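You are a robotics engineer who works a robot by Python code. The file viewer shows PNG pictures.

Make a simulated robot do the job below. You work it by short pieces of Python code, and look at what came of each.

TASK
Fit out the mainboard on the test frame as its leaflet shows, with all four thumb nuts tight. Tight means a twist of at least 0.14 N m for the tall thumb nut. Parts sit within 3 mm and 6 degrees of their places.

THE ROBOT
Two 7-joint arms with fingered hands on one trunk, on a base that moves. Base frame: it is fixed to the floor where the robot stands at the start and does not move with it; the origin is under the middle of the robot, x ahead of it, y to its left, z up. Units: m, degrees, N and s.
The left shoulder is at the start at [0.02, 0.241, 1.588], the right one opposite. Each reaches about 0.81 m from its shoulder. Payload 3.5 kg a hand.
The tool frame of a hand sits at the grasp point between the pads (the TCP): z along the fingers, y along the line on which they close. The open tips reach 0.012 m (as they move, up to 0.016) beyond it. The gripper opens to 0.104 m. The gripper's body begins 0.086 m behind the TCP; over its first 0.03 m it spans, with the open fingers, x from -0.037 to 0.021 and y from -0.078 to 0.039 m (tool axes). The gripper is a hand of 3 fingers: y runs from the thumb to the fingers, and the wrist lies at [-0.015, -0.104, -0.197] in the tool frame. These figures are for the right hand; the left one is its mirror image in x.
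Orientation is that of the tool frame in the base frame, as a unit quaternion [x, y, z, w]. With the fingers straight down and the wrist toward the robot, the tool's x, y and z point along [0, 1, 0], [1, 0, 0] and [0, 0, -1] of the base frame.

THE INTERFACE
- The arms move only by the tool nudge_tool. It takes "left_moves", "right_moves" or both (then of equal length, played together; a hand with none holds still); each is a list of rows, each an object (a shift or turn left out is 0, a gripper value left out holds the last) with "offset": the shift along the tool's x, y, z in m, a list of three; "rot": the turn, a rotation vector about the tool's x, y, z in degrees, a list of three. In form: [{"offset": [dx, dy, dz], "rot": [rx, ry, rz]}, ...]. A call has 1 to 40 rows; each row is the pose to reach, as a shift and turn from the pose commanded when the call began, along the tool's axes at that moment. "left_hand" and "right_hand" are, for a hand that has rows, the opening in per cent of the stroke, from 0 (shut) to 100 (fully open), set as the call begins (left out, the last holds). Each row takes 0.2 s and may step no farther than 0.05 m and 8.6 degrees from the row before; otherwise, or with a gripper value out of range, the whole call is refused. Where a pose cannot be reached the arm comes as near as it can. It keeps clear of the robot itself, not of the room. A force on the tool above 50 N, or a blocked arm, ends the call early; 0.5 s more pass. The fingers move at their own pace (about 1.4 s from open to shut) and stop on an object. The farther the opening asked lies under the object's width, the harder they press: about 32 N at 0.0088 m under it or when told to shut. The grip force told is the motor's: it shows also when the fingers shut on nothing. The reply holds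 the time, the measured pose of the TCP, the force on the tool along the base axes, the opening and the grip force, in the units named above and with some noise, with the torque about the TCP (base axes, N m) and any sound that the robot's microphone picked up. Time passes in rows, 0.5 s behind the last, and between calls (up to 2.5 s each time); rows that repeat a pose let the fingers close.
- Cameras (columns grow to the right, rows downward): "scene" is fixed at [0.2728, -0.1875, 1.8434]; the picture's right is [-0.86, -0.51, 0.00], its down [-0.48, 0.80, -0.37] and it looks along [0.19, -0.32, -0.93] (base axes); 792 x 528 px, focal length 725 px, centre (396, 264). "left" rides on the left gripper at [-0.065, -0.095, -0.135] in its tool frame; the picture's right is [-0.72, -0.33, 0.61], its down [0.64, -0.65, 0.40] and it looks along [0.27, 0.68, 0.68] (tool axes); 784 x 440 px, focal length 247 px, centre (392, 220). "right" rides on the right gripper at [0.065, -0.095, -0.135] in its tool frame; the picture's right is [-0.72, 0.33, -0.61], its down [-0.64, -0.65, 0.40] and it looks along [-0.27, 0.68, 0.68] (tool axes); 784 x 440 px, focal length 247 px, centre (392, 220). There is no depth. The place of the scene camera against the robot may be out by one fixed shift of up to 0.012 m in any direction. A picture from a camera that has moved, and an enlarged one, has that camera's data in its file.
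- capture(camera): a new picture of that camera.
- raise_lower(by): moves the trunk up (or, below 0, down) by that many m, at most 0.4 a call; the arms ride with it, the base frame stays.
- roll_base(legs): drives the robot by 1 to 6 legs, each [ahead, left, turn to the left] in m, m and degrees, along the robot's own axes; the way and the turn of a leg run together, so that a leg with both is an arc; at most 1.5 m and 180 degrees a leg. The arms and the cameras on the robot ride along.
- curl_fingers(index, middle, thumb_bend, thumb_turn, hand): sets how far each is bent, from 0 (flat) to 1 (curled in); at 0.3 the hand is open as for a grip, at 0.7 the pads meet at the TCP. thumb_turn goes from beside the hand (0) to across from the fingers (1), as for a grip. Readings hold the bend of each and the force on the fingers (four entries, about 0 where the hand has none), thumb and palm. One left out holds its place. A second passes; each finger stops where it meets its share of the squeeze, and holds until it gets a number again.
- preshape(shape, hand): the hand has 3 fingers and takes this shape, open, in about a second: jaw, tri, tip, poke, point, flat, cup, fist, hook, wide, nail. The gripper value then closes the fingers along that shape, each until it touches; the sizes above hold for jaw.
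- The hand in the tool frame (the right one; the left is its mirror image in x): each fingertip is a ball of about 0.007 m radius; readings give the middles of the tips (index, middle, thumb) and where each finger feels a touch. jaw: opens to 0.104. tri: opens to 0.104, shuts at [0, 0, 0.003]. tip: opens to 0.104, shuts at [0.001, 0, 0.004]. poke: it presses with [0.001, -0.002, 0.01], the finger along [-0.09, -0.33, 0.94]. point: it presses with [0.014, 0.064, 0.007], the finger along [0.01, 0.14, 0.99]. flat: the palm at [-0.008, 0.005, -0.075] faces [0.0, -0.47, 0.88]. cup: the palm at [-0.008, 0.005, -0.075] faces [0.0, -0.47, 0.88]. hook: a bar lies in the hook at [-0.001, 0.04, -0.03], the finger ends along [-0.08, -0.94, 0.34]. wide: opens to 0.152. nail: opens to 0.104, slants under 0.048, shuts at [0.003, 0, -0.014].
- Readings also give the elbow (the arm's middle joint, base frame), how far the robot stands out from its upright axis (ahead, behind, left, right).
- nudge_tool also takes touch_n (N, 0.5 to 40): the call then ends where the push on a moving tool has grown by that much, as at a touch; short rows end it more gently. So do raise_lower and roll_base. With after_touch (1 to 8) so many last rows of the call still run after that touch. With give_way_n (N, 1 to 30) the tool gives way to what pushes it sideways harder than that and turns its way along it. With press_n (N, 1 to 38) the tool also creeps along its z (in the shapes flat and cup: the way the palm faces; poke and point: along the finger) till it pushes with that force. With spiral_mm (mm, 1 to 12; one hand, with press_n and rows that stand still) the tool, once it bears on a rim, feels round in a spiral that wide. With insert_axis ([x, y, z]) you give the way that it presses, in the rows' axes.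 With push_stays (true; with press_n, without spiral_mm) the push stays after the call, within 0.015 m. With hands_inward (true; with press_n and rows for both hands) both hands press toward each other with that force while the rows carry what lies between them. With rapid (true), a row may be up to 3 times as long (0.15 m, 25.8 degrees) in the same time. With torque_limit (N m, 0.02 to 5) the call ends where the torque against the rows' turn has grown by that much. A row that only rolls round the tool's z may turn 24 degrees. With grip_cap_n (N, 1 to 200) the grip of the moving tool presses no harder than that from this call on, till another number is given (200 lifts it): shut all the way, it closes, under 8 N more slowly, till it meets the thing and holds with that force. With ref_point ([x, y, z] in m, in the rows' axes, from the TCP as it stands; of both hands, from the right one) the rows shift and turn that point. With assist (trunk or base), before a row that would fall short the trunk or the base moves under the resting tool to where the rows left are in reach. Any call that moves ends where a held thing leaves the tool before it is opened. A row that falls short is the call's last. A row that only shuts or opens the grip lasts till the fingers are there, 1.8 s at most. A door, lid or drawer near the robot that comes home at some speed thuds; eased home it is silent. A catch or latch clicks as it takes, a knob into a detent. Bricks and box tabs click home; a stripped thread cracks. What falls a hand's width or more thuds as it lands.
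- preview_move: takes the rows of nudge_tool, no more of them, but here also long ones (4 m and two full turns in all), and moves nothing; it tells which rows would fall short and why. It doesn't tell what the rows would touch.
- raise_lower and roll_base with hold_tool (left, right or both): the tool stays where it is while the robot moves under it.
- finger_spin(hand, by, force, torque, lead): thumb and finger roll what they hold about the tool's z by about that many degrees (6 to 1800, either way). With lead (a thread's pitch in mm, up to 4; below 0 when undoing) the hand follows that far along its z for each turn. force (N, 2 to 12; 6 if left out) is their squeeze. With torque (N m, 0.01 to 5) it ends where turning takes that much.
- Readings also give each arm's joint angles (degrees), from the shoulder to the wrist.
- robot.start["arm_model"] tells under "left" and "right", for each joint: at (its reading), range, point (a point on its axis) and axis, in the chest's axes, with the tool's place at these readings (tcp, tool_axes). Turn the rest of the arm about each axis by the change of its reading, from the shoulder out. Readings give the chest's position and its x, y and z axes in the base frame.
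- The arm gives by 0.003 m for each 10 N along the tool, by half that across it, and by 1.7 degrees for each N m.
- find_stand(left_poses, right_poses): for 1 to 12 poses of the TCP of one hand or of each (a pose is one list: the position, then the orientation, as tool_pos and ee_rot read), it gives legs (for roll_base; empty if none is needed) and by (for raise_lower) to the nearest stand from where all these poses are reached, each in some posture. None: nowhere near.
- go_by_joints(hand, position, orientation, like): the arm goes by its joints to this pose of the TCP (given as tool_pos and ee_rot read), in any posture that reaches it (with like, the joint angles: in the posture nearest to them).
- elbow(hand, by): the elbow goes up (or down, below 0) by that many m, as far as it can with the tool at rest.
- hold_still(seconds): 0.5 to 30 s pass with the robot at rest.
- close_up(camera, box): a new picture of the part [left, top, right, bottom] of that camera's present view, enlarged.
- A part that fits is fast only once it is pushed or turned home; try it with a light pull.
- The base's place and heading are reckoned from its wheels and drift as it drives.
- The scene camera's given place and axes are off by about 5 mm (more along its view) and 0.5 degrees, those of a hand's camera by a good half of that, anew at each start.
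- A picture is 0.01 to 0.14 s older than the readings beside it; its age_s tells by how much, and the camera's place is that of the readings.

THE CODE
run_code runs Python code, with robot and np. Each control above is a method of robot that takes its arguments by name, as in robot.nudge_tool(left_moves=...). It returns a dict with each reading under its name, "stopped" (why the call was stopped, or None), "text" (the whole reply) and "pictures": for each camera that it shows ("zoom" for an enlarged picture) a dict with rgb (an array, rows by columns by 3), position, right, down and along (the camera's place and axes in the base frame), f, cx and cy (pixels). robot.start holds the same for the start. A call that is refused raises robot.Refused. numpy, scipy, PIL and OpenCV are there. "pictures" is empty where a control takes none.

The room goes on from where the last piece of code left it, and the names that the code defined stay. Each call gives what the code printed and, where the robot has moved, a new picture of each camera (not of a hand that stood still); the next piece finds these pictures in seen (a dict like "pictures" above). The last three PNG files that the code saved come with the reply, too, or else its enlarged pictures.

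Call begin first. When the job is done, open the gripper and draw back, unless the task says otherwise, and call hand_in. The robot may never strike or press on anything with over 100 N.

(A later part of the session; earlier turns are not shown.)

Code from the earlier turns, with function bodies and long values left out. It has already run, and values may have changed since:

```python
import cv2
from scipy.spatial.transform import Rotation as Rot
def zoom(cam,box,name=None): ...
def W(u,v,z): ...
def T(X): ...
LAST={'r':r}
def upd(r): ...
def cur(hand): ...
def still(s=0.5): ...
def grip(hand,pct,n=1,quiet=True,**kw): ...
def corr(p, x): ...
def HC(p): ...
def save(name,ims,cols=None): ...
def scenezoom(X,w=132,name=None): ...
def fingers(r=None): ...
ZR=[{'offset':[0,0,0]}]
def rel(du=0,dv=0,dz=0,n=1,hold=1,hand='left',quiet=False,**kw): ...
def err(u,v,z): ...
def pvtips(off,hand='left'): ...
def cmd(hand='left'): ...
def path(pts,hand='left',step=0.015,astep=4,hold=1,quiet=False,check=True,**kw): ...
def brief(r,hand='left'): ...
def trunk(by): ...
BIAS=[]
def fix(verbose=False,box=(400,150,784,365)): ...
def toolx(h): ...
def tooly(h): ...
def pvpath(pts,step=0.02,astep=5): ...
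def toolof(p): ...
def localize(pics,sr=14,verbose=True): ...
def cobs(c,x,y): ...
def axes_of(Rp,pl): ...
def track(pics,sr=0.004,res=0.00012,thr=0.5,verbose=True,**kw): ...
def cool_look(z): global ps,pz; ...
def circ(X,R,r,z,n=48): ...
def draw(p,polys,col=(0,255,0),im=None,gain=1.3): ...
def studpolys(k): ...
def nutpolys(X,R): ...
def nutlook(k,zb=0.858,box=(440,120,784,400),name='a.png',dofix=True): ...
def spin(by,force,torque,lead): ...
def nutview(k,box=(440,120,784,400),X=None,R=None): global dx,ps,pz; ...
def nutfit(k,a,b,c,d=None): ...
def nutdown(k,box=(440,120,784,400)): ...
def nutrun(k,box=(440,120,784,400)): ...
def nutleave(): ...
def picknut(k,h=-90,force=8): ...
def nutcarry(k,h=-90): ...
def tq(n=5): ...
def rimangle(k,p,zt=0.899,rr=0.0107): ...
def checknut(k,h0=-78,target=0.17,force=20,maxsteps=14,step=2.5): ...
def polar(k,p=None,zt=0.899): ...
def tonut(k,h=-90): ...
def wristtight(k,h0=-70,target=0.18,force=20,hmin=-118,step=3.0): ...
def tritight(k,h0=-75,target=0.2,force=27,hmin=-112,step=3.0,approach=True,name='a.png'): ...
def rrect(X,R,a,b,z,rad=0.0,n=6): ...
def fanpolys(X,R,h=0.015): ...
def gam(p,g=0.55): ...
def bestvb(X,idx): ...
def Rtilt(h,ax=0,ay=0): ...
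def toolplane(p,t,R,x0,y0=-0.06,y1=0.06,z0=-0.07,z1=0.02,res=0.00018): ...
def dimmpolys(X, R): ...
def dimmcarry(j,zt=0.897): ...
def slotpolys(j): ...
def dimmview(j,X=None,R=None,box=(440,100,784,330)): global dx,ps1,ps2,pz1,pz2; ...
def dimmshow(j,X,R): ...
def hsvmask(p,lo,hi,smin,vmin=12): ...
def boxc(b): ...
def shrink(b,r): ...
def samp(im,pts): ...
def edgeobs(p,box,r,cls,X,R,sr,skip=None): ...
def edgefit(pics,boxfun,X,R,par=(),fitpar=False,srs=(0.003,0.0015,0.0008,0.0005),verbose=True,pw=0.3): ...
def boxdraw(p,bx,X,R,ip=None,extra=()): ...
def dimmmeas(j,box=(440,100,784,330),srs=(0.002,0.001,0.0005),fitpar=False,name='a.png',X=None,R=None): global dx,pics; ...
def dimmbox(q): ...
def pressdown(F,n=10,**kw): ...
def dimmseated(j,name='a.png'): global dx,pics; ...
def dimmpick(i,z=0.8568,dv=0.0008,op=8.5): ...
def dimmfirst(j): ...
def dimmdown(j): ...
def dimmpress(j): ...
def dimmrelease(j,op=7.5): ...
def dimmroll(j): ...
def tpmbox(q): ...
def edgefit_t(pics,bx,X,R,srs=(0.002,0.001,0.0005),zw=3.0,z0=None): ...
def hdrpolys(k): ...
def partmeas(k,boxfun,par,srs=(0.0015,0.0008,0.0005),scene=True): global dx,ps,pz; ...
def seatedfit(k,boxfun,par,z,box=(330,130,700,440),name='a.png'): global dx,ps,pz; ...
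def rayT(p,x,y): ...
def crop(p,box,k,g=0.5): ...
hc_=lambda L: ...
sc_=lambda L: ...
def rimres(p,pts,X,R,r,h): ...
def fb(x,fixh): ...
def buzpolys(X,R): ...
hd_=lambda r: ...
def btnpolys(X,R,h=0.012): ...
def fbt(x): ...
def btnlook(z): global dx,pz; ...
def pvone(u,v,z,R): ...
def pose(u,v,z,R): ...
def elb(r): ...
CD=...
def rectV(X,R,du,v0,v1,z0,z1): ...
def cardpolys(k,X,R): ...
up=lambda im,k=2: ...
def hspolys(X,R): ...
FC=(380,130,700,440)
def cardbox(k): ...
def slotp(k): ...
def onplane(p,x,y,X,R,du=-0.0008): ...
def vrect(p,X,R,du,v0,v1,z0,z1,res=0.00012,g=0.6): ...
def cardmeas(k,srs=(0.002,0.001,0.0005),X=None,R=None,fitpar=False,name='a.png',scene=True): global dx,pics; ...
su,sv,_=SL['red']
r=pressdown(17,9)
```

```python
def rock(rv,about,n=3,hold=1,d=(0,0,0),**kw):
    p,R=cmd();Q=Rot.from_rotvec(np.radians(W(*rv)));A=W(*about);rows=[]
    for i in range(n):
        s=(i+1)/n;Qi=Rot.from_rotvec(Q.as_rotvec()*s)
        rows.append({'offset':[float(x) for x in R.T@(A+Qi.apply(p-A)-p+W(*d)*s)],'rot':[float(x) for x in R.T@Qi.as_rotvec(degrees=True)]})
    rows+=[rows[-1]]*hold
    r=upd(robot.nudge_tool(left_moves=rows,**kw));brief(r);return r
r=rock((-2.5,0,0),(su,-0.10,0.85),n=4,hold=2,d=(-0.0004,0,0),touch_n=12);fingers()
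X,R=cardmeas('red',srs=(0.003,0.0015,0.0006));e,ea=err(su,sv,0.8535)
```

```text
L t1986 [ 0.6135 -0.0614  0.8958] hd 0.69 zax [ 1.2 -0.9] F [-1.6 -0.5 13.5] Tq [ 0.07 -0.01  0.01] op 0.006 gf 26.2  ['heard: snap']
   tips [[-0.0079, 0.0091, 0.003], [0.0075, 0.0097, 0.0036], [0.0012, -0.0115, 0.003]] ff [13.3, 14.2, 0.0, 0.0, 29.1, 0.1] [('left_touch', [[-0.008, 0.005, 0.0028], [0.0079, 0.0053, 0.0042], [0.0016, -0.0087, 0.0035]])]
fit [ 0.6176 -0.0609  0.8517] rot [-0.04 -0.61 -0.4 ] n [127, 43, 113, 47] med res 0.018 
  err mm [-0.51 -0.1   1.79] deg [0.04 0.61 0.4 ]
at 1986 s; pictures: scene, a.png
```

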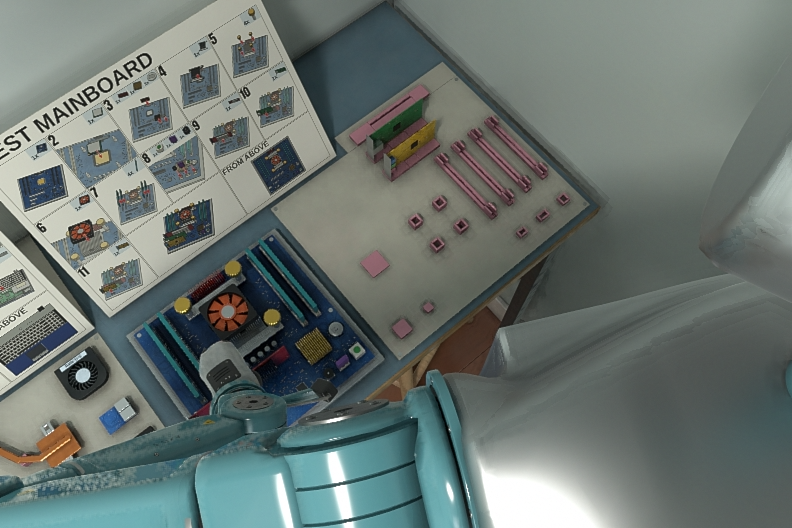

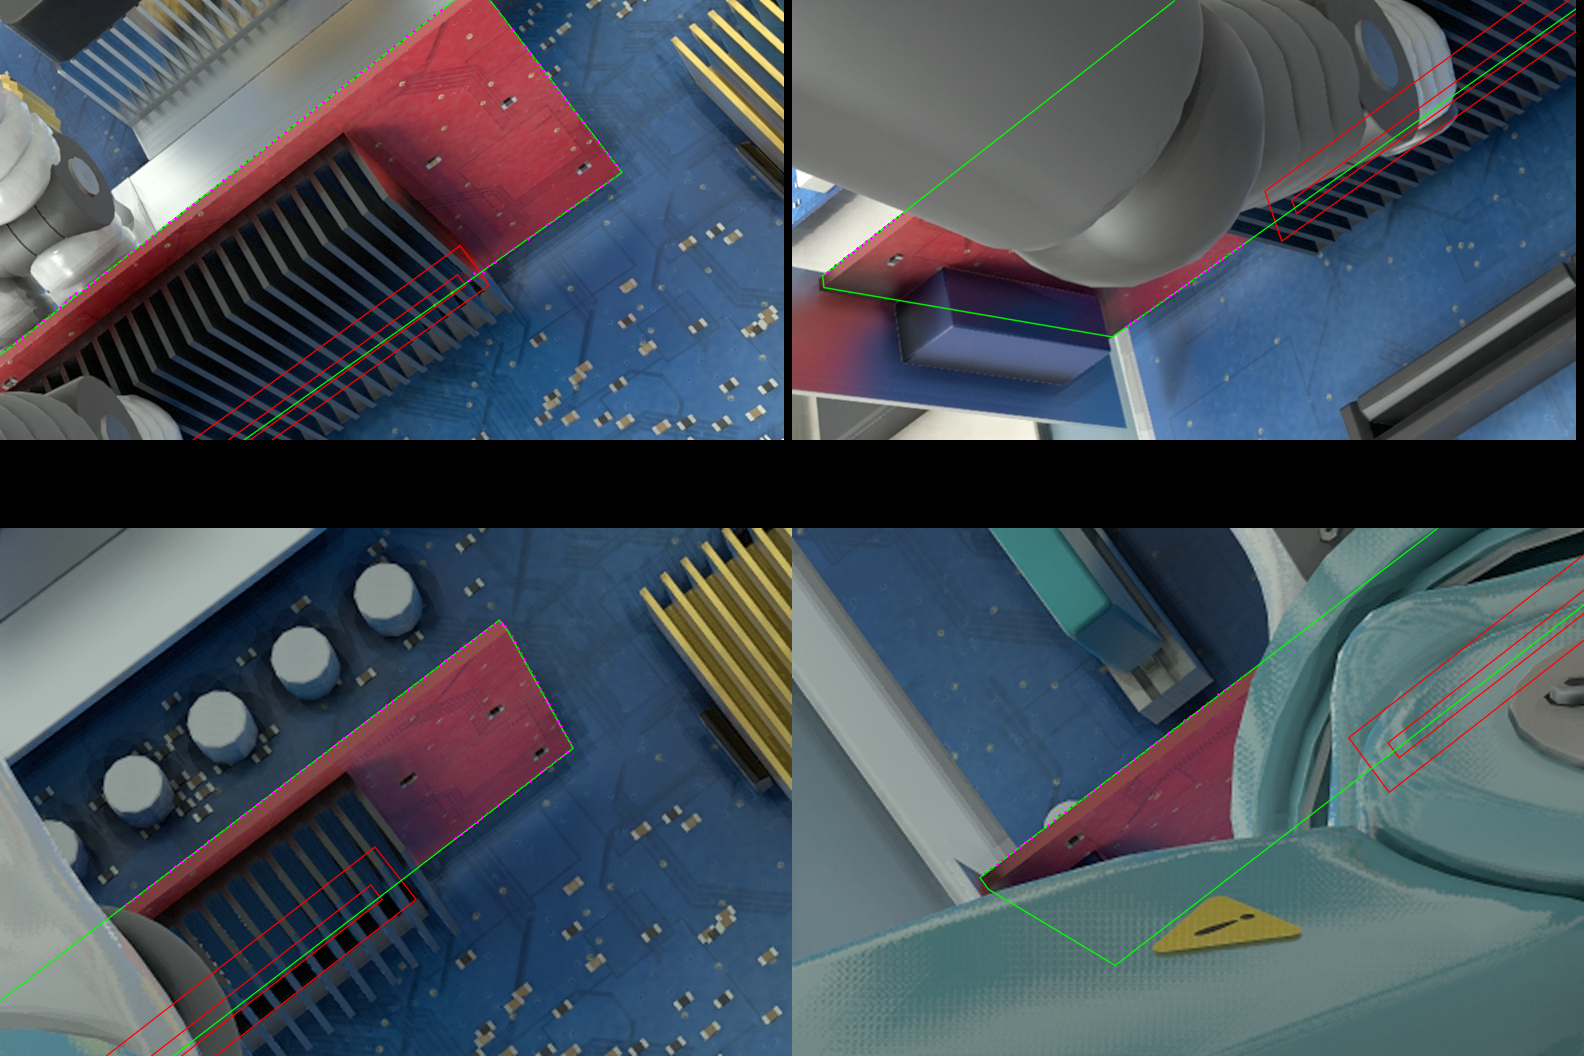

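```python
r=pressdown(18,5);print(hd_(r))
X,R=cardmeas('red');e,ea=err(su,sv,0.8517)
F=still(0.5)['left_mean force'][2]
r=rel(dz=min(max(F-5,0)*0.0003,0.005),n=2,hold=1)
r=grip('left',0,2,grip_cap_n=10)
r=grip('left',17,n=4,quiet=False);fingers()
r=rel(dz=0.035,n=9,hold=2,touch_n=4);fingers()
r=still(0.5)
X,R=cardmeas('red',X=W(su,sv,0.8517),R=np.eye(3),srs=(0.004,0.002,0.001,0.0005))
```

```text
L t1987 [ 0.6131 -0.0617  0.8969] hd 0.76 zax [ 1.3 -0.9] F [-1.5  2.  15.9] Tq [0.06 0.01 0.08] op 0.005 gf 26.3  
   tips [[-0.0097, 0.0089, 0.0042], [0.0075, 0.0089, 0.0042], [-0.0002, -0.0117, 0.0031]] ff [12.6, 14.9, 0.1, 0.0, 29.6, 0.1] [('left_touch', [[-0.0104, 0.005, 0.004], [0.007, 0.0052, 0.0039], [-0.0006, -0.0078, 0.0034]])]
[]
fit [ 0.6177 -0.0609  0.8516] rot [-0.01 -0.7  -0.4 ] n [125, 44, 114, 46] med res 0.017 
  err mm [-0.55 -0.1   0.08] deg [0.01 0.7  0.4 ]
L t1988 [ 0.613  -0.0621  0.8972] hd 0.76 zax [ 1.2 -0.9] F [-1.4  0.9 10.1] Tq [ 0.06  0.03 -0.04] op 0.0058 gf 26.4  
L t1992 [ 0.6121 -0.0621  0.8972] hd 0.69 zax [ 0.9 -0.9] F [0.2 0.1 0. ] Tq [ 0.03 -0.02  0.01] op 0.0161 gf 0.1  
   tips [[-0.0078, 0.016, 0.0039], [0.0081, 0.0156, 0.0048], [0.0001, -0.0176, 0.0032]] ff [0.1, 0.0, 0.1, 0.0, 0.0, 0.1] []
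L t1995 [ 0.6122 -0.0606  0.9283] hd 0.69 zax [ 0.9 -0.9] F [0.9 0.4 0.2] Tq [0.01 0.01 0.  ] op 0.0161 gf 0.0  
   tips [[-0.0078, 0.016, 0.0039], [0.0081, 0.0156, 0.0048], [0.0001, -0.0176, 0.0032]] ff [0.0, 0.0, 0.0, 0.1, 0.0, 0.0] []
fit [ 0.6174 -0.0609  0.852 ] rot [ 0.04 -0.34  0.44] n [120, 29, 112, 4] med res 0.030
at 1995 s; pictures: scene, left, a.png
```

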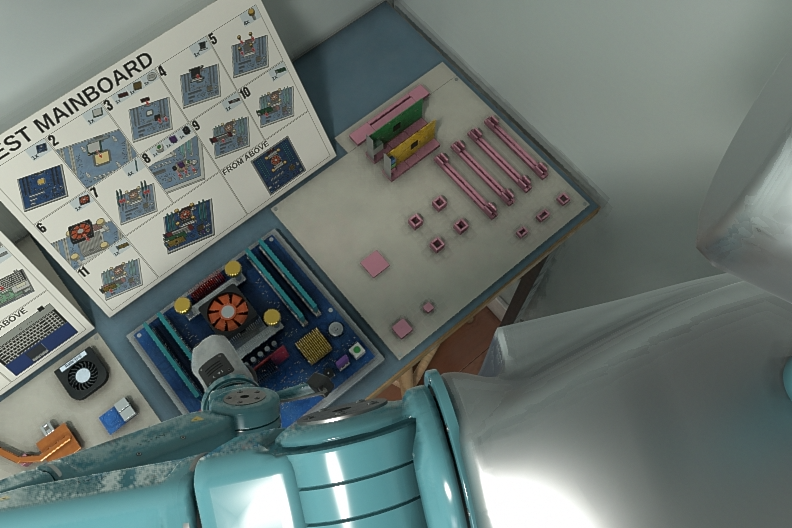

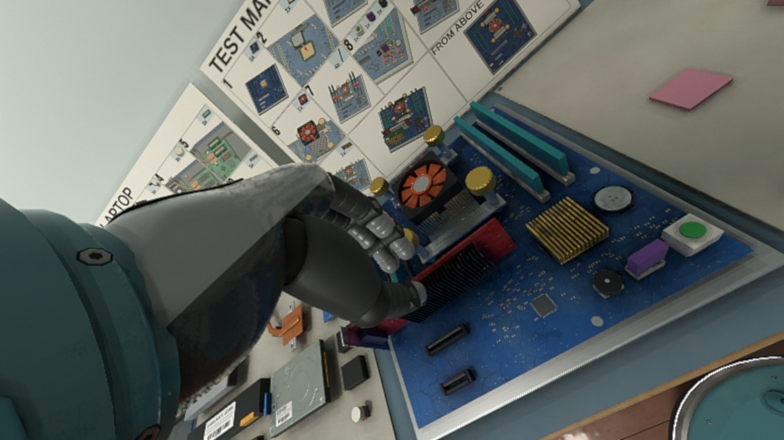

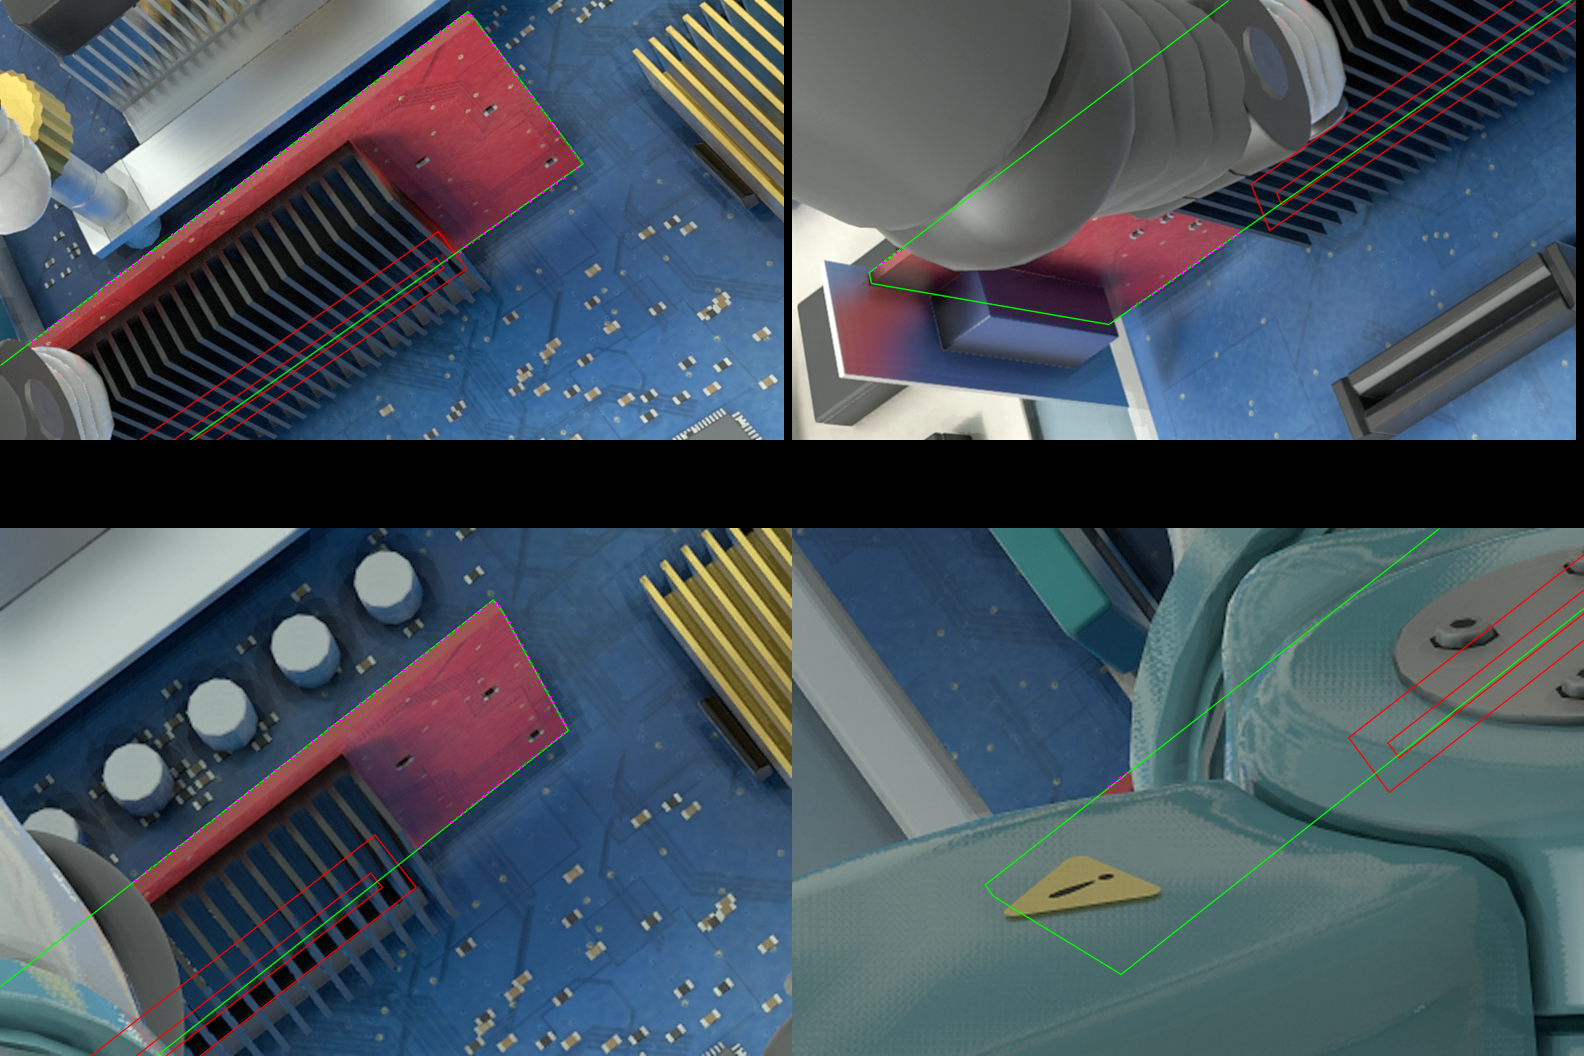

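```python
r=path([(0.605,-0.10,0.965,0,0.012),(0.60,-0.2,0.99,-30,0.02)],astep=5,hold=0)
r=grip('left',2,2)
Rs=Rtilt(-90,0,-50)
pvpath([(0.60,-0.22,1.0,-90),(0.60,-0.22,1.0,Rs)])
```

```text
L t1998 [ 0.5984 -0.2008  0.9904] hd -30.01 zax [ 0.3 -0.4] F [ 0.6  0.  -0.3] Tq [-0.01 -0.    0.01] op 0.0161 gf 0.0  
22 every row is in reach
at 1999 s; pictures: scene, left
```

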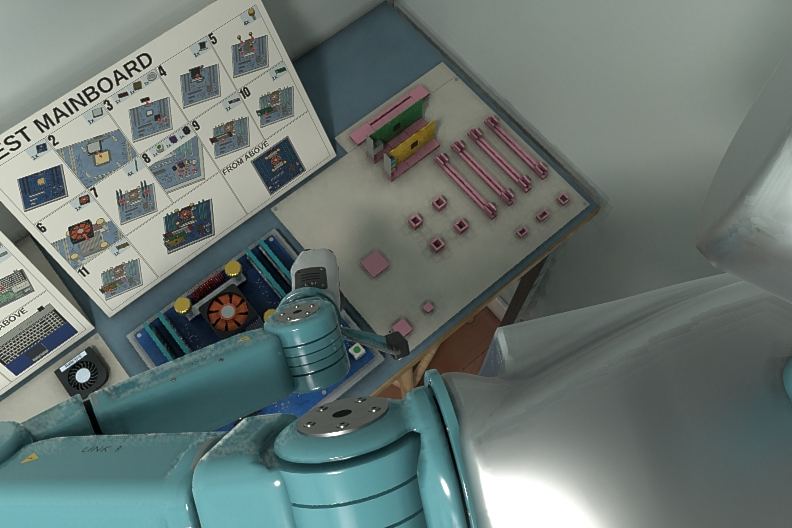

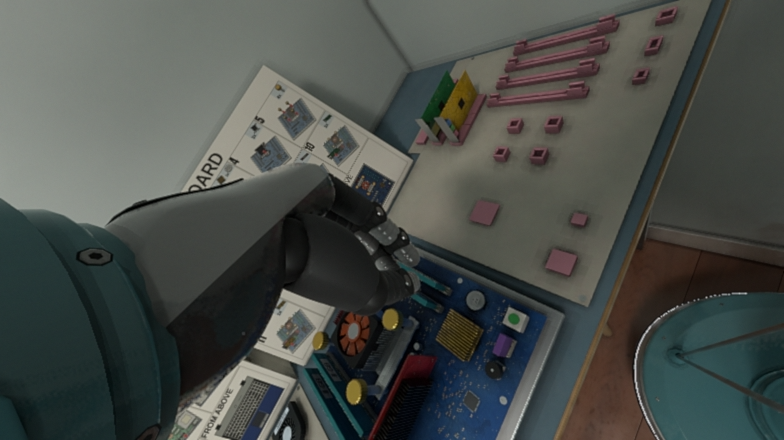

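```python
r=path([(0.60,-0.22,1.0,-90),(0.60,-0.22,1.0,Rs)],astep=5,hold=4);fingers();elb(r)
t,R=cur('left')
p=scenezoom(t+R@np.array([0,0,-0.012]),110)
tp=np.array(r['left_fingertips'])
def prof(x0):
    im=toolplane(p,t,R,x0,-0.05,0.05,-0.045,0.018,0.000125)
    for q in tp: cv2.circle(im,(int((q[1]+0.05)/0.000125),int((q[2]+0.045)/0.000125)),int(0.007/0.000125),(0,255,0),1)
    return im
save('a.png',[prof(-0.0087),prof(0.0087)],2)
```

```text
L t2004 [ 0.6008 -0.2204  1.0003] hd -90.19 zax [-43.7   0.1] F [0.4 0.1 0.2] Tq [0.   0.   0.01] op 0.0014 gf 0.1  
   tips [[-0.0096, 0.0091, 0.0045], [0.0087, 0.0082, 0.0039], [0.0001, -0.0086, 0.0028]] ff [0.0, 0.0, 0.0, 0.0, 0.0, 0.1] []
   elbow [0.6092 0.0523 1.2805] [55.8, 56.1, -92.0, 79.2, 142.0, -66.0, -54.0] chest z 1.3925
at 2004 s; pictures: scene, left, a.png
```

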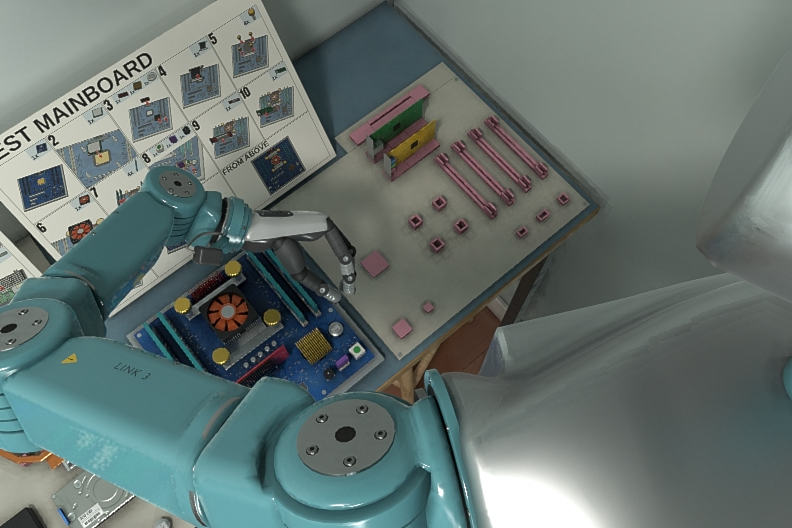

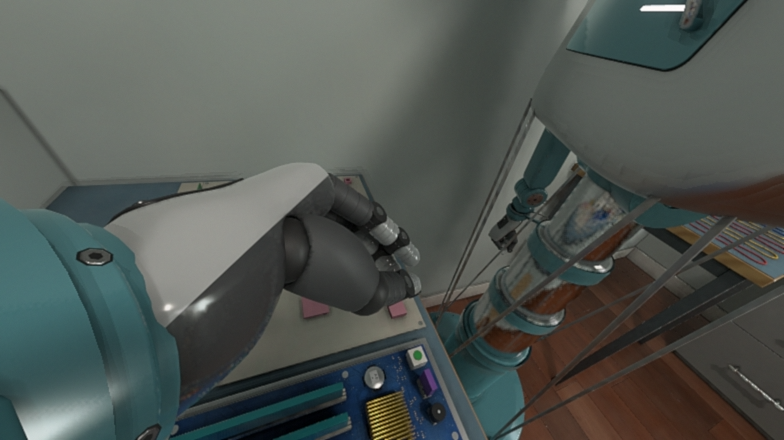

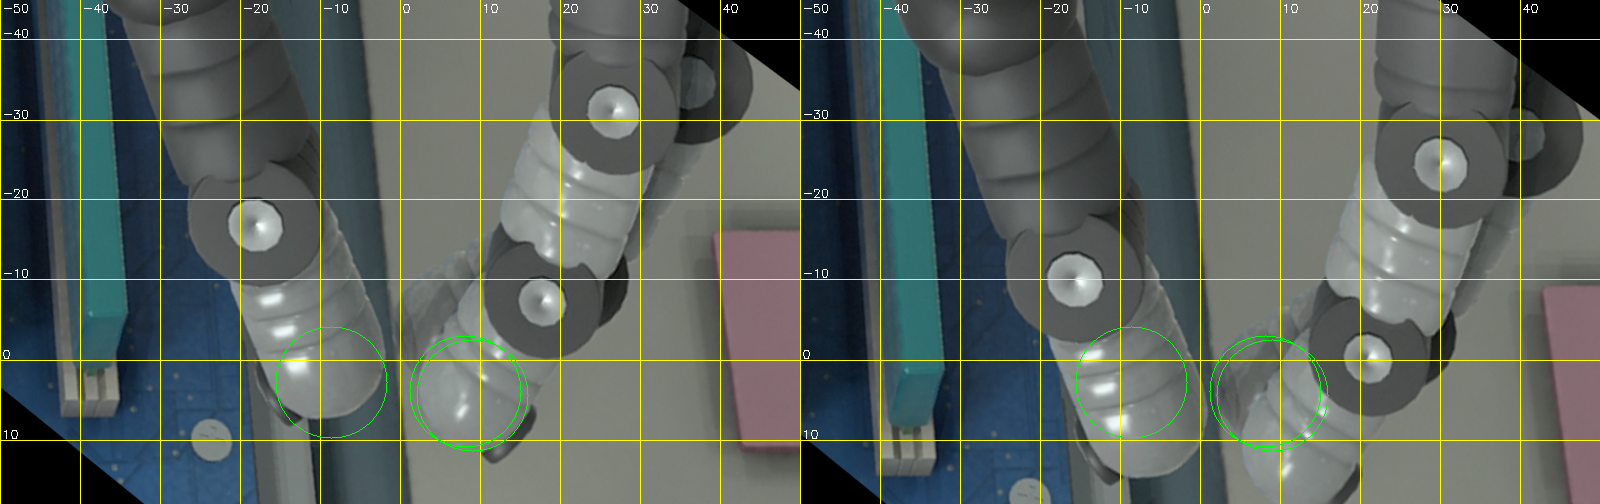

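```python
r=path([(0.60,-0.22,1.0,-90),(0.64,-0.32,0.98,-30,0.02)],astep=5,hold=0)
Rc=Rtilt(0,-2.5,0)
r=path([(0.70,-0.42,0.96,Rc,0.02)],astep=5,hold=0);elb(r)
r=upd(robot.preshape(shape='tip',hand='left'));r=grip('left',10,4);fingers()
trunk(-0.10)
for k in ('green','yellow'): CD[k]['H']=0.0545;CD[k]['z']=0.833
CD['green']['u']=0.8031;CD['yellow']['u']=0.7611
c=CD['green']
pvpath([(c['u'],c['v'],0.93,Rc),(c['u'],c['v'],0.885,Rc)])
r=path([(c['u']+0.001,c['v'],0.94,Rc,0.015),(c['u']+0.001,c['v'],0.908,Rc,0.006)],hold=4);elb(r)
def trayfit(k,n=3):
    c=CD[k];X0=W(c['u'],c['v'],0.833);p=HC(zoom('left',(300,190,580,400)));t,Rt=toolof(p)
    bf=lambda q:[(((-0.0008,0.0008),(c['Lt']/2+c['a']-c['L'],c['Lt']/2+c['a']),(0.0015,0.0545)),0.0,k,lambda a,b:a[1]>c['Lt']/2+c['a']-0.002 and b[1]>c['Lt']/2+c['a']-0.002,None)]
    X,R,_=edgefit([p],bf,X0,np.eye(3),(),False,srs=(0.003,0.0015,0.0008))
    # translation only, along u and v, from the top edge at its known height
    top=X+R@W(0,0,0.0545);o=p['position'];s=(0.8875-o[2])/(top[2]-o[2]);top2=o+(top-o)*s
    print('TCP',T(t),'card top',T(top),'at known height',T(top2),'top - TCP mm',np.round(T(top2-t)*1000,1))
    save('a.png',[up(boxdraw(p,bf(()),X,R,0))],1);return T(top2-t)
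d=trayfit('green')
```

```text
L t2009 [ 0.6395 -0.3216  0.9792] hd -29.97 zax [-0.  -0.2] F [-0.5 -0.2  0.7] Tq [-0.03  0.01 -0.01] op 0.0014 gf 0.1  
L t2011 [ 0.6993 -0.4216  0.9614] hd 0.01 zax [2.4 0.1] F [-0.1 -0.6 -0.7] Tq [-0.01 -0.01 -0.03] op 0.0014 gf 0.2  
   elbow [ 0.5798 -0.1276  1.1802] [45.0, 16.7, -74.3, 88.7, 6.7, -90.4, 93.1] chest z 1.3924
   tips [[-0.0014, 0.0123, 0.0037], [0.0091, -0.0039, -0.0475], [0.0005, -0.0127, 0.003]] ff [0.0, 0.0, 0.0, 0.1, 0.0, 0.0] []
L t2017 [ 0.6993 -0.421   0.9609] hd -0.31 zax [2.3 0. ] F [-0.5 -0.1 -0.2] Tq [ 0.02  0.02 -0.01] op 0.0124 gf 0.1  
chest [0.1442, -0.3677, 1.2934] Relbow [ 0.1222 -0.5274  0.9901] Lelbow [ 0.613  -0.1324  1.1084] [52.9, 19.1, -69.1, 105.1, 12.7, -106.9, 89.6]
10 every row is in reach
L t2021 [ 0.8044 -0.4782  0.9091] hd -0.31 zax [2.3 0. ] F [-0.3 -0.5  0.1] Tq [ 0.01 -0.02  0.02] op 0.0124 gf 0.0  
   elbow [ 0.6091 -0.1975  1.1244] [58.5, 7.5, -67.8, 65.4, 12.8, -81.1, 81.2] chest z 1.2935
fit [ 0.8029 -0.4763  0.8333] rot [-0.48 -0.   -0.26] n [32] med res 0.038 
TCP [ 0.8039 -0.4764  0.9093] card top [ 0.8029 -0.4758  0.8878] at known height [ 0.8031 -0.4757  0.8875] top - TCP mm [ -0.8   0.7 -21.8]
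at 2021 s; pictures: scene, right, left, a.png
```

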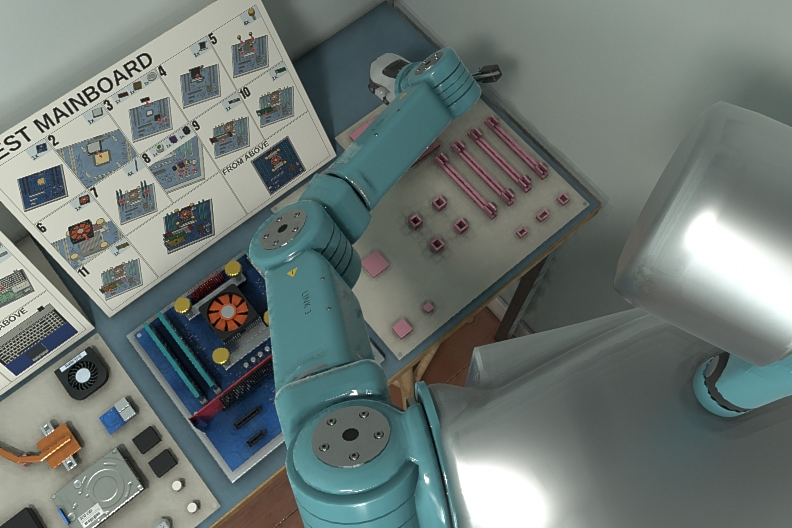

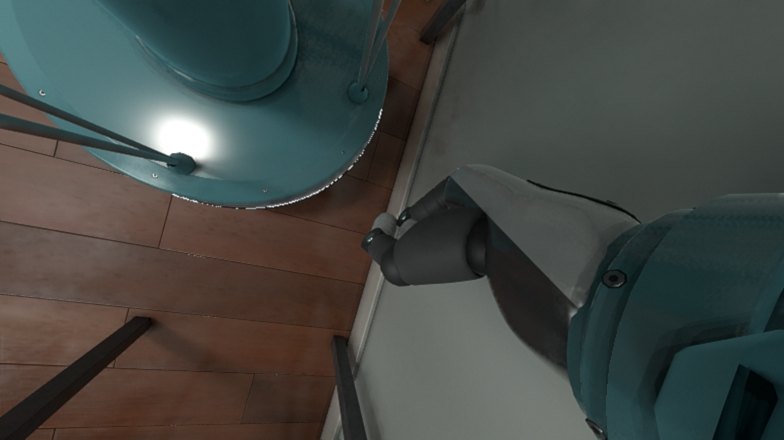

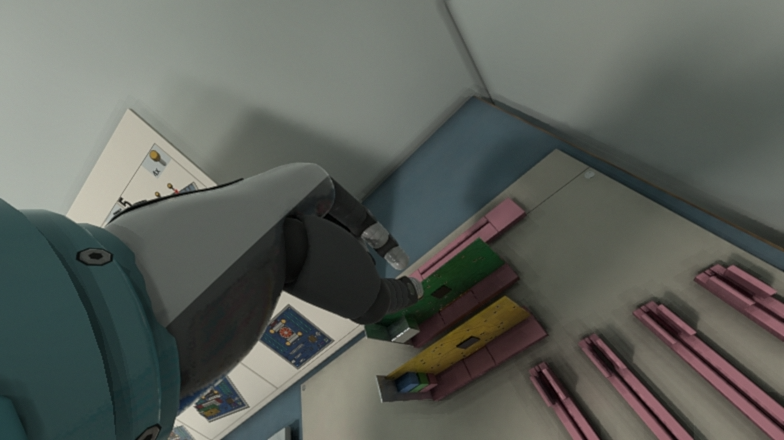

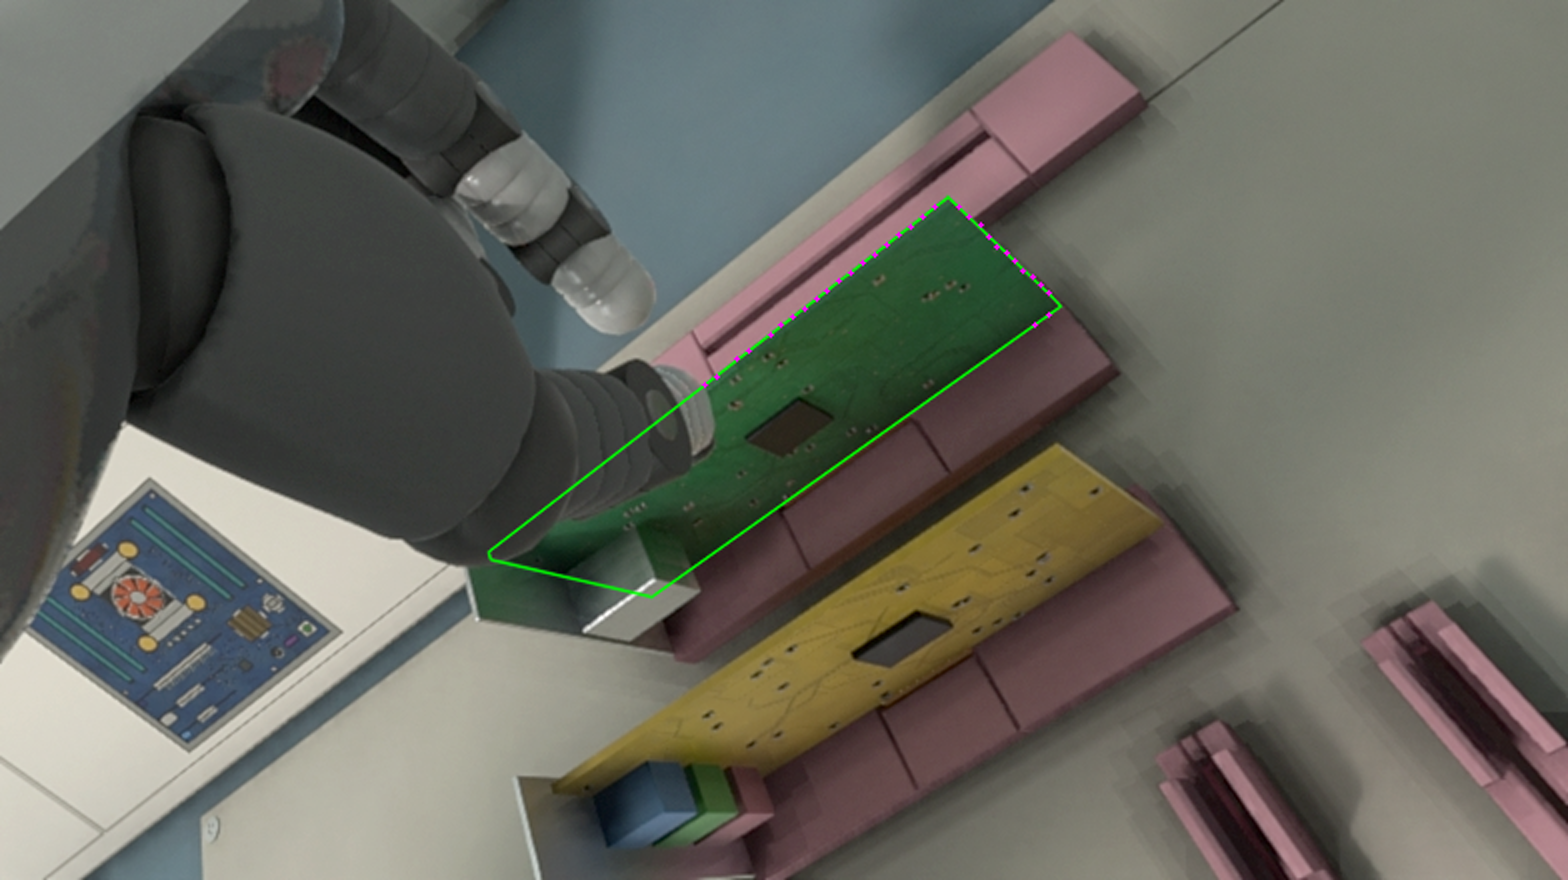

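```python
def cardpick(k,d,depth=0.0008):
    p=T(cmd()[0]);q=p+d+np.array([0.0002,0,-depth])
    r=path([(q[0],q[1],p[2],Rc,0.002),(*q,Rc,0.0025)],hold=3,touch_n=2.5);fingers();assert not r['stopped']
    d2=trayfit(k)
    if abs(d2[0])>0.0009 or abs(d2[2]-depth)>0.001:
        q=q+np.array([d2[0]+0.0002,0,d2[2]-depth])*0.8;r=path([(*q,Rc,0.002)],hold=3,touch_n=2.5);d2=trayfit(k)
    r=upd(robot.nudge_tool(left_moves=ZR*7,left_hand=0,grip_cap_n=14));brief(r);fingers()
    r=rel(dz=0.007,n=5,hold=1,touch_n=6);assert not r['stopped']
    r=rel(dz=0.018,n=6,hold=2,touch_n=6);fingers();assert not r['stopped']
    r=still(1.0);print(r['left_mean force'])
    t,R=cur('left');p=HC(zoom('left',(300,190,580,400)));t=toolof(p)[0]
    save('b.png',[up(draw(gam(p,0.6),cardpolys(k,t+W(0,0,depth-0.0545),np.eye(3)),(0,255,255),gain=1))],1)
cardpick('green',d)
```

```text
L t2024 [ 0.8037 -0.4769  0.8857] hd -0.31 zax [2.3 0. ] F [-0.3 -1.  -0.3] Tq [0.   0.02 0.01] op 0.0124 gf 0.0  
   tips [[-0.0014, 0.0123, 0.0037], [0.0091, -0.0039, -0.0475], [0.0005, -0.0127, 0.003]] ff [0.0, 0.1, 0.0, 0.0, 0.1, 0.1] []
fit [ 0.8523 -0.4745  0.7417] rot [-1.42 33.3   6.46] n [13] med res 0.107 
TCP [ 0.803  -0.4782  0.886 ] card top [ 0.882  -0.4715  0.7872] at known height [ 0.8058 -0.5018  0.8875] top - TCP mm [  2.9 -23.6   1.5]
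L t2025 [ 0.8055 -0.4766  0.8872] hd -0.31 zax [2.3 0. ] F [0. 0. 0.] Tq [0.   0.02 0.01] op 0.0124 gf 0.1  
fit [ 0.8503 -0.4734  0.7385] rot [-3.69 30.37 -4.01] n [27] med res 0.091 
TCP [ 0.8049 -0.4752  0.8883] card top [ 0.878  -0.471   0.7855] at known height [ 0.8043 -0.5003  0.8875] top - TCP mm [ -0.6 -25.1  -0.8]
L t2027 [ 0.8057 -0.476   0.8871] hd -0.15 zax [2.4 0.1] F [0.1 1.5 0.5] Tq [ 0.05 -0.02  0.  ] op 0.0007 gf 14.1  
   tips [[-0.0041, 0.0051, 0.0042], [0.0093, -0.0033, -0.0572], [-0.0016, -0.0066, 0.0017]] ff [11.5, 0.0, 0.1, 0.0, 11.6, 0.0] [('left_touch', [[-0.0051, 0.0002, 0.0023], None, [-0.0016, -0.0014, 0.0031]])]
L t2029 [ 0.8056 -0.4771  0.8939] hd -0.31 zax [2.3 0. ] F [-0.6 -0.3 -0.3] Tq [-0.03 -0.02 -0.01] op 0.0001 gf 13.6  
L t2030 [ 0.8045 -0.4767  0.9106] hd -0.15 zax [2.3 0. ] F [-0.2 -0.9 -1.1] Tq [-0.01 -0.    0.  ] op 0.0 gf 14.7  
   tips [[-0.0051, 0.0048, 0.0041], [0.0088, -0.0038, -0.0581], [-0.0021, -0.0054, 0.0027]] ff [12.2, 0.0, 0.0, 0.1, 12.1, 0.0] [('left_touch', [[-0.005, 0.0006, 0.0025], None, [-0.0032, -0.0003, 0.003]])]
[-0.24, -0.15, -0.61]
at 2032 s; pictures: scene, left, a.png, b.png
```

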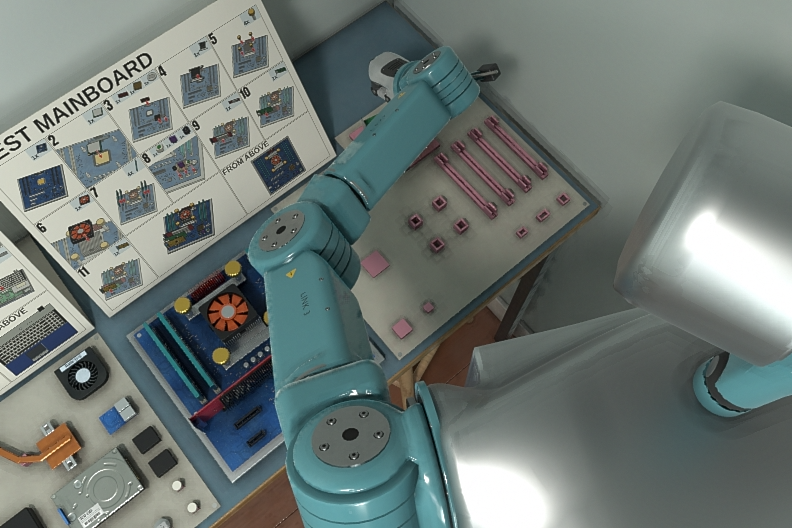

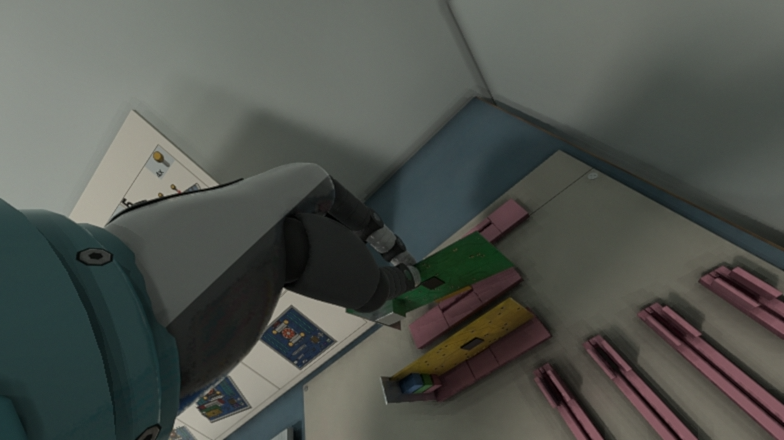

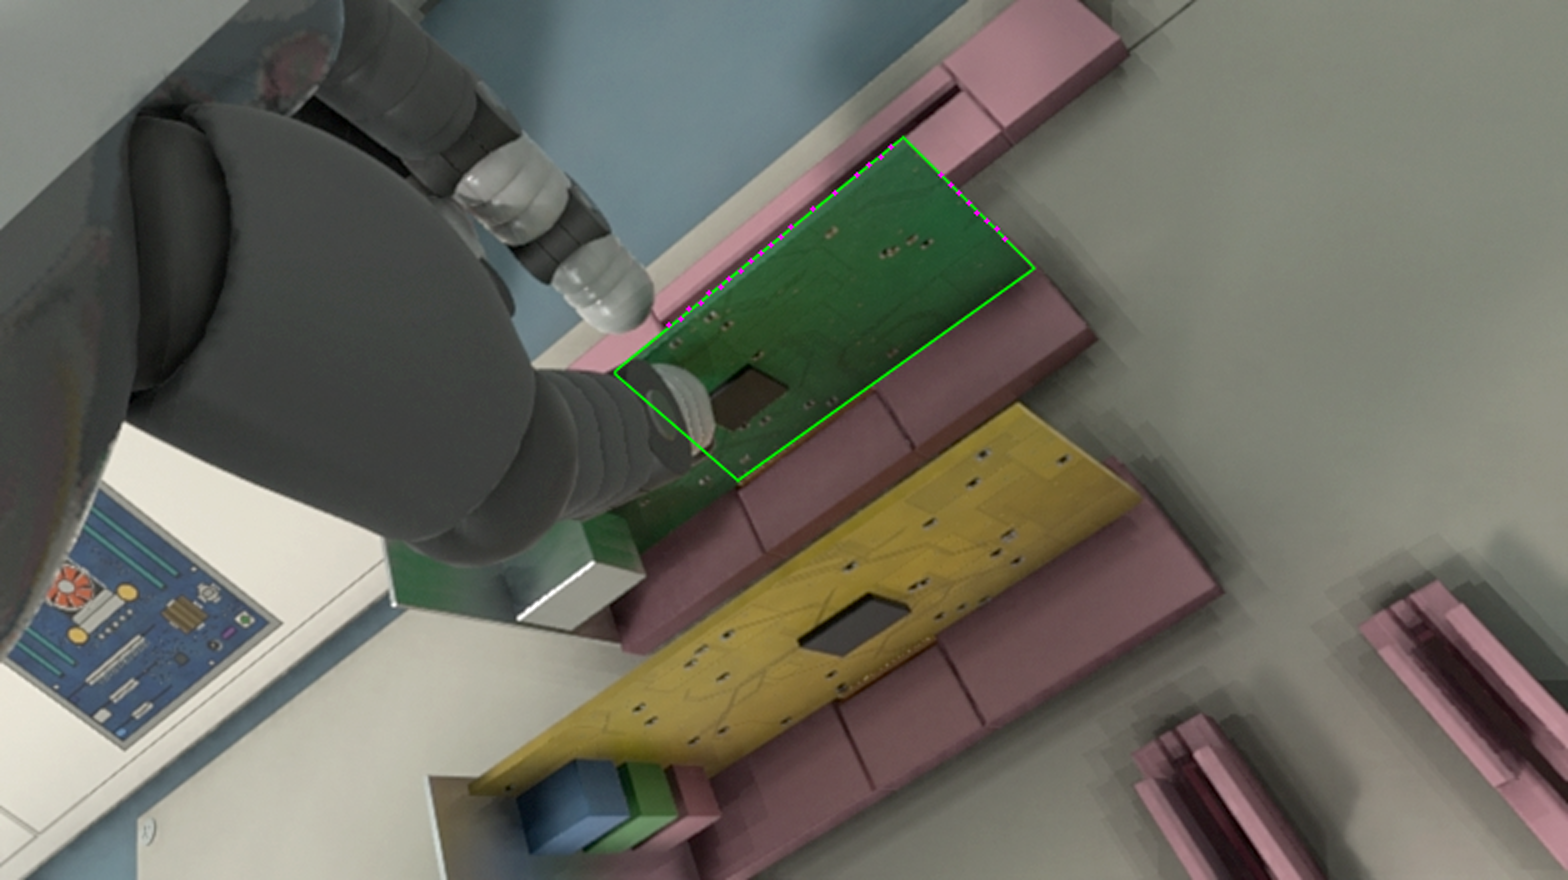

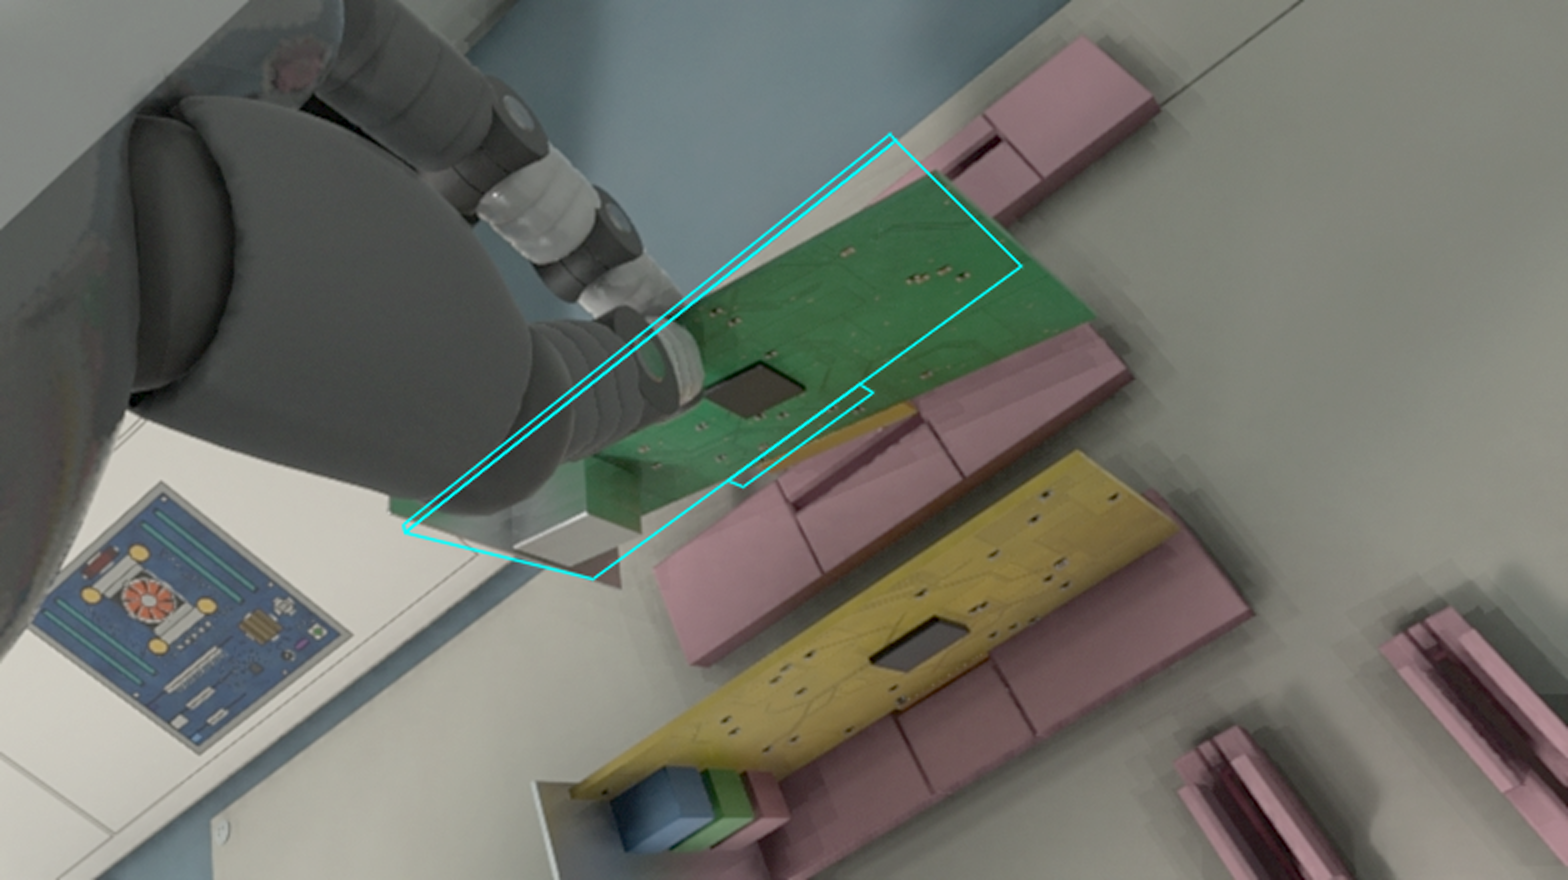

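```python
r=path([(0.8045,-0.477,0.965,Rc,0.008),(0.72,-0.45,0.965,Rc,0.01)],hold=1);fingers();elb(r)
trunk(0.10)
r=path([(0.60,-0.30,0.975,Rc,0.012)],hold=1);fingers()
r=path([(0.575,-0.036,0.975,Rc,0.012)],hold=3);fingers();elb(r)
BIAS.clear()
dx=fix(True,FC);t,R=LAST['true'];print(T(t))
Rg=Rot.from_rotvec(np.radians(W(0,7,-9))).as_matrix();X=t+W(0,-0.003,0.0005)-Rg@W(0,0,0.0545)
pH=corr(HC(zoom('left',(290,170,540,400))),dx);pS=scenezoom(X+W(0,0,0.02),170)
polys=cardpolys('green',X,Rg)
save('a.png',[up(draw(gam(pH,0.55),polys,(255,0,255),gain=1))],1)
save('b.png',[draw(gam(pS,0.6),polys,(255,0,255),gain=1)],1)
```

```text
L t2035 [ 0.7209 -0.4497  0.9657] hd -0.14 zax [ 2.5 -0.1] F [-0.   0.4 -0.3] Tq [-0.01 -0.    0.01] op 0.0 gf 13.9  
   tips [[-0.0051, 0.0048, 0.0041], [0.0088, -0.0038, -0.0581], [-0.0024, -0.0052, 0.0027]] ff [13.2, 0.0, 0.1, 0.0, 13.0, 0.0] [('left_touch', [[-0.0036, 0.0012, 0.0029], None, [-0.0043, 0.0003, 0.0029]])]
   elbow [ 0.6183 -0.1573  1.1137] [55.3, 14.5, -67.8, 96.4, 12.7, -103.7, 86.9] chest z 1.2934
L t2037 [ 0.7183 -0.4497  0.9644] hd -0.31 zax [2.3 0. ] F [0.4 1.4 0.4] Tq [-0.02  0.03  0.03] op 0.0 gf 14.5  
chest [0.1342, -0.3564, 1.3941] Relbow [ 0.1257 -0.5306  1.0909] Lelbow [ 0.5784 -0.1599  1.1911] [48.2, 11.6, -73.9, 79.2, 8.3, -86.8, 91.2]
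L t2041 [ 0.5992 -0.2994  0.9745] hd -0.24 zax [ 2.4 -0. ] F [ 0.3 -0.3 -1. ] Tq [ 0.02  0.05 -0.04] op 0.0 gf 13.8  
   tips [[-0.0051, 0.0048, 0.0041], [0.0088, -0.0038, -0.0581], [-0.0024, -0.0052, 0.0027]] ff [13.1, 0.1, 0.0, 0.0, 13.0, 0.1] [('left_touch', [[-0.0037, 0.0009, 0.0031], None, [-0.0042, 0.0001, 0.0037]])]
L t2046 [ 0.576  -0.0363  0.9752] hd -0.24 zax [ 2.4 -0. ] F [-0.9 -0.2 -0.9] Tq [ 0.03 -0.02  0.02] op 0.0 gf 14.0  
   tips [[-0.0051, 0.0048, 0.0041], [0.0088, -0.0038, -0.0581], [-0.0024, -0.0052, 0.0027]] ff [13.0, 0.1, 0.0, 0.0, 12.9, 0.1] [('left_touch', [[-0.0035, 0.0009, 0.0032], None, [-0.0036, 0.0004, 0.0031]])]
   elbow [0.5055 0.1789 1.3617] [13.3, 89.2, -87.6, 139.9, -22.7, -69.7, 125.6] chest z 1.3937
localize n 128 res 0.056 mm true-read TCP mm [0.91 0.71 0.34] rot [ 0.05 -0.03  0.05]
[ 0.5747 -0.0357  0.9762]
at 2046 s; pictures: scene, right, left, a.png, b.png
```

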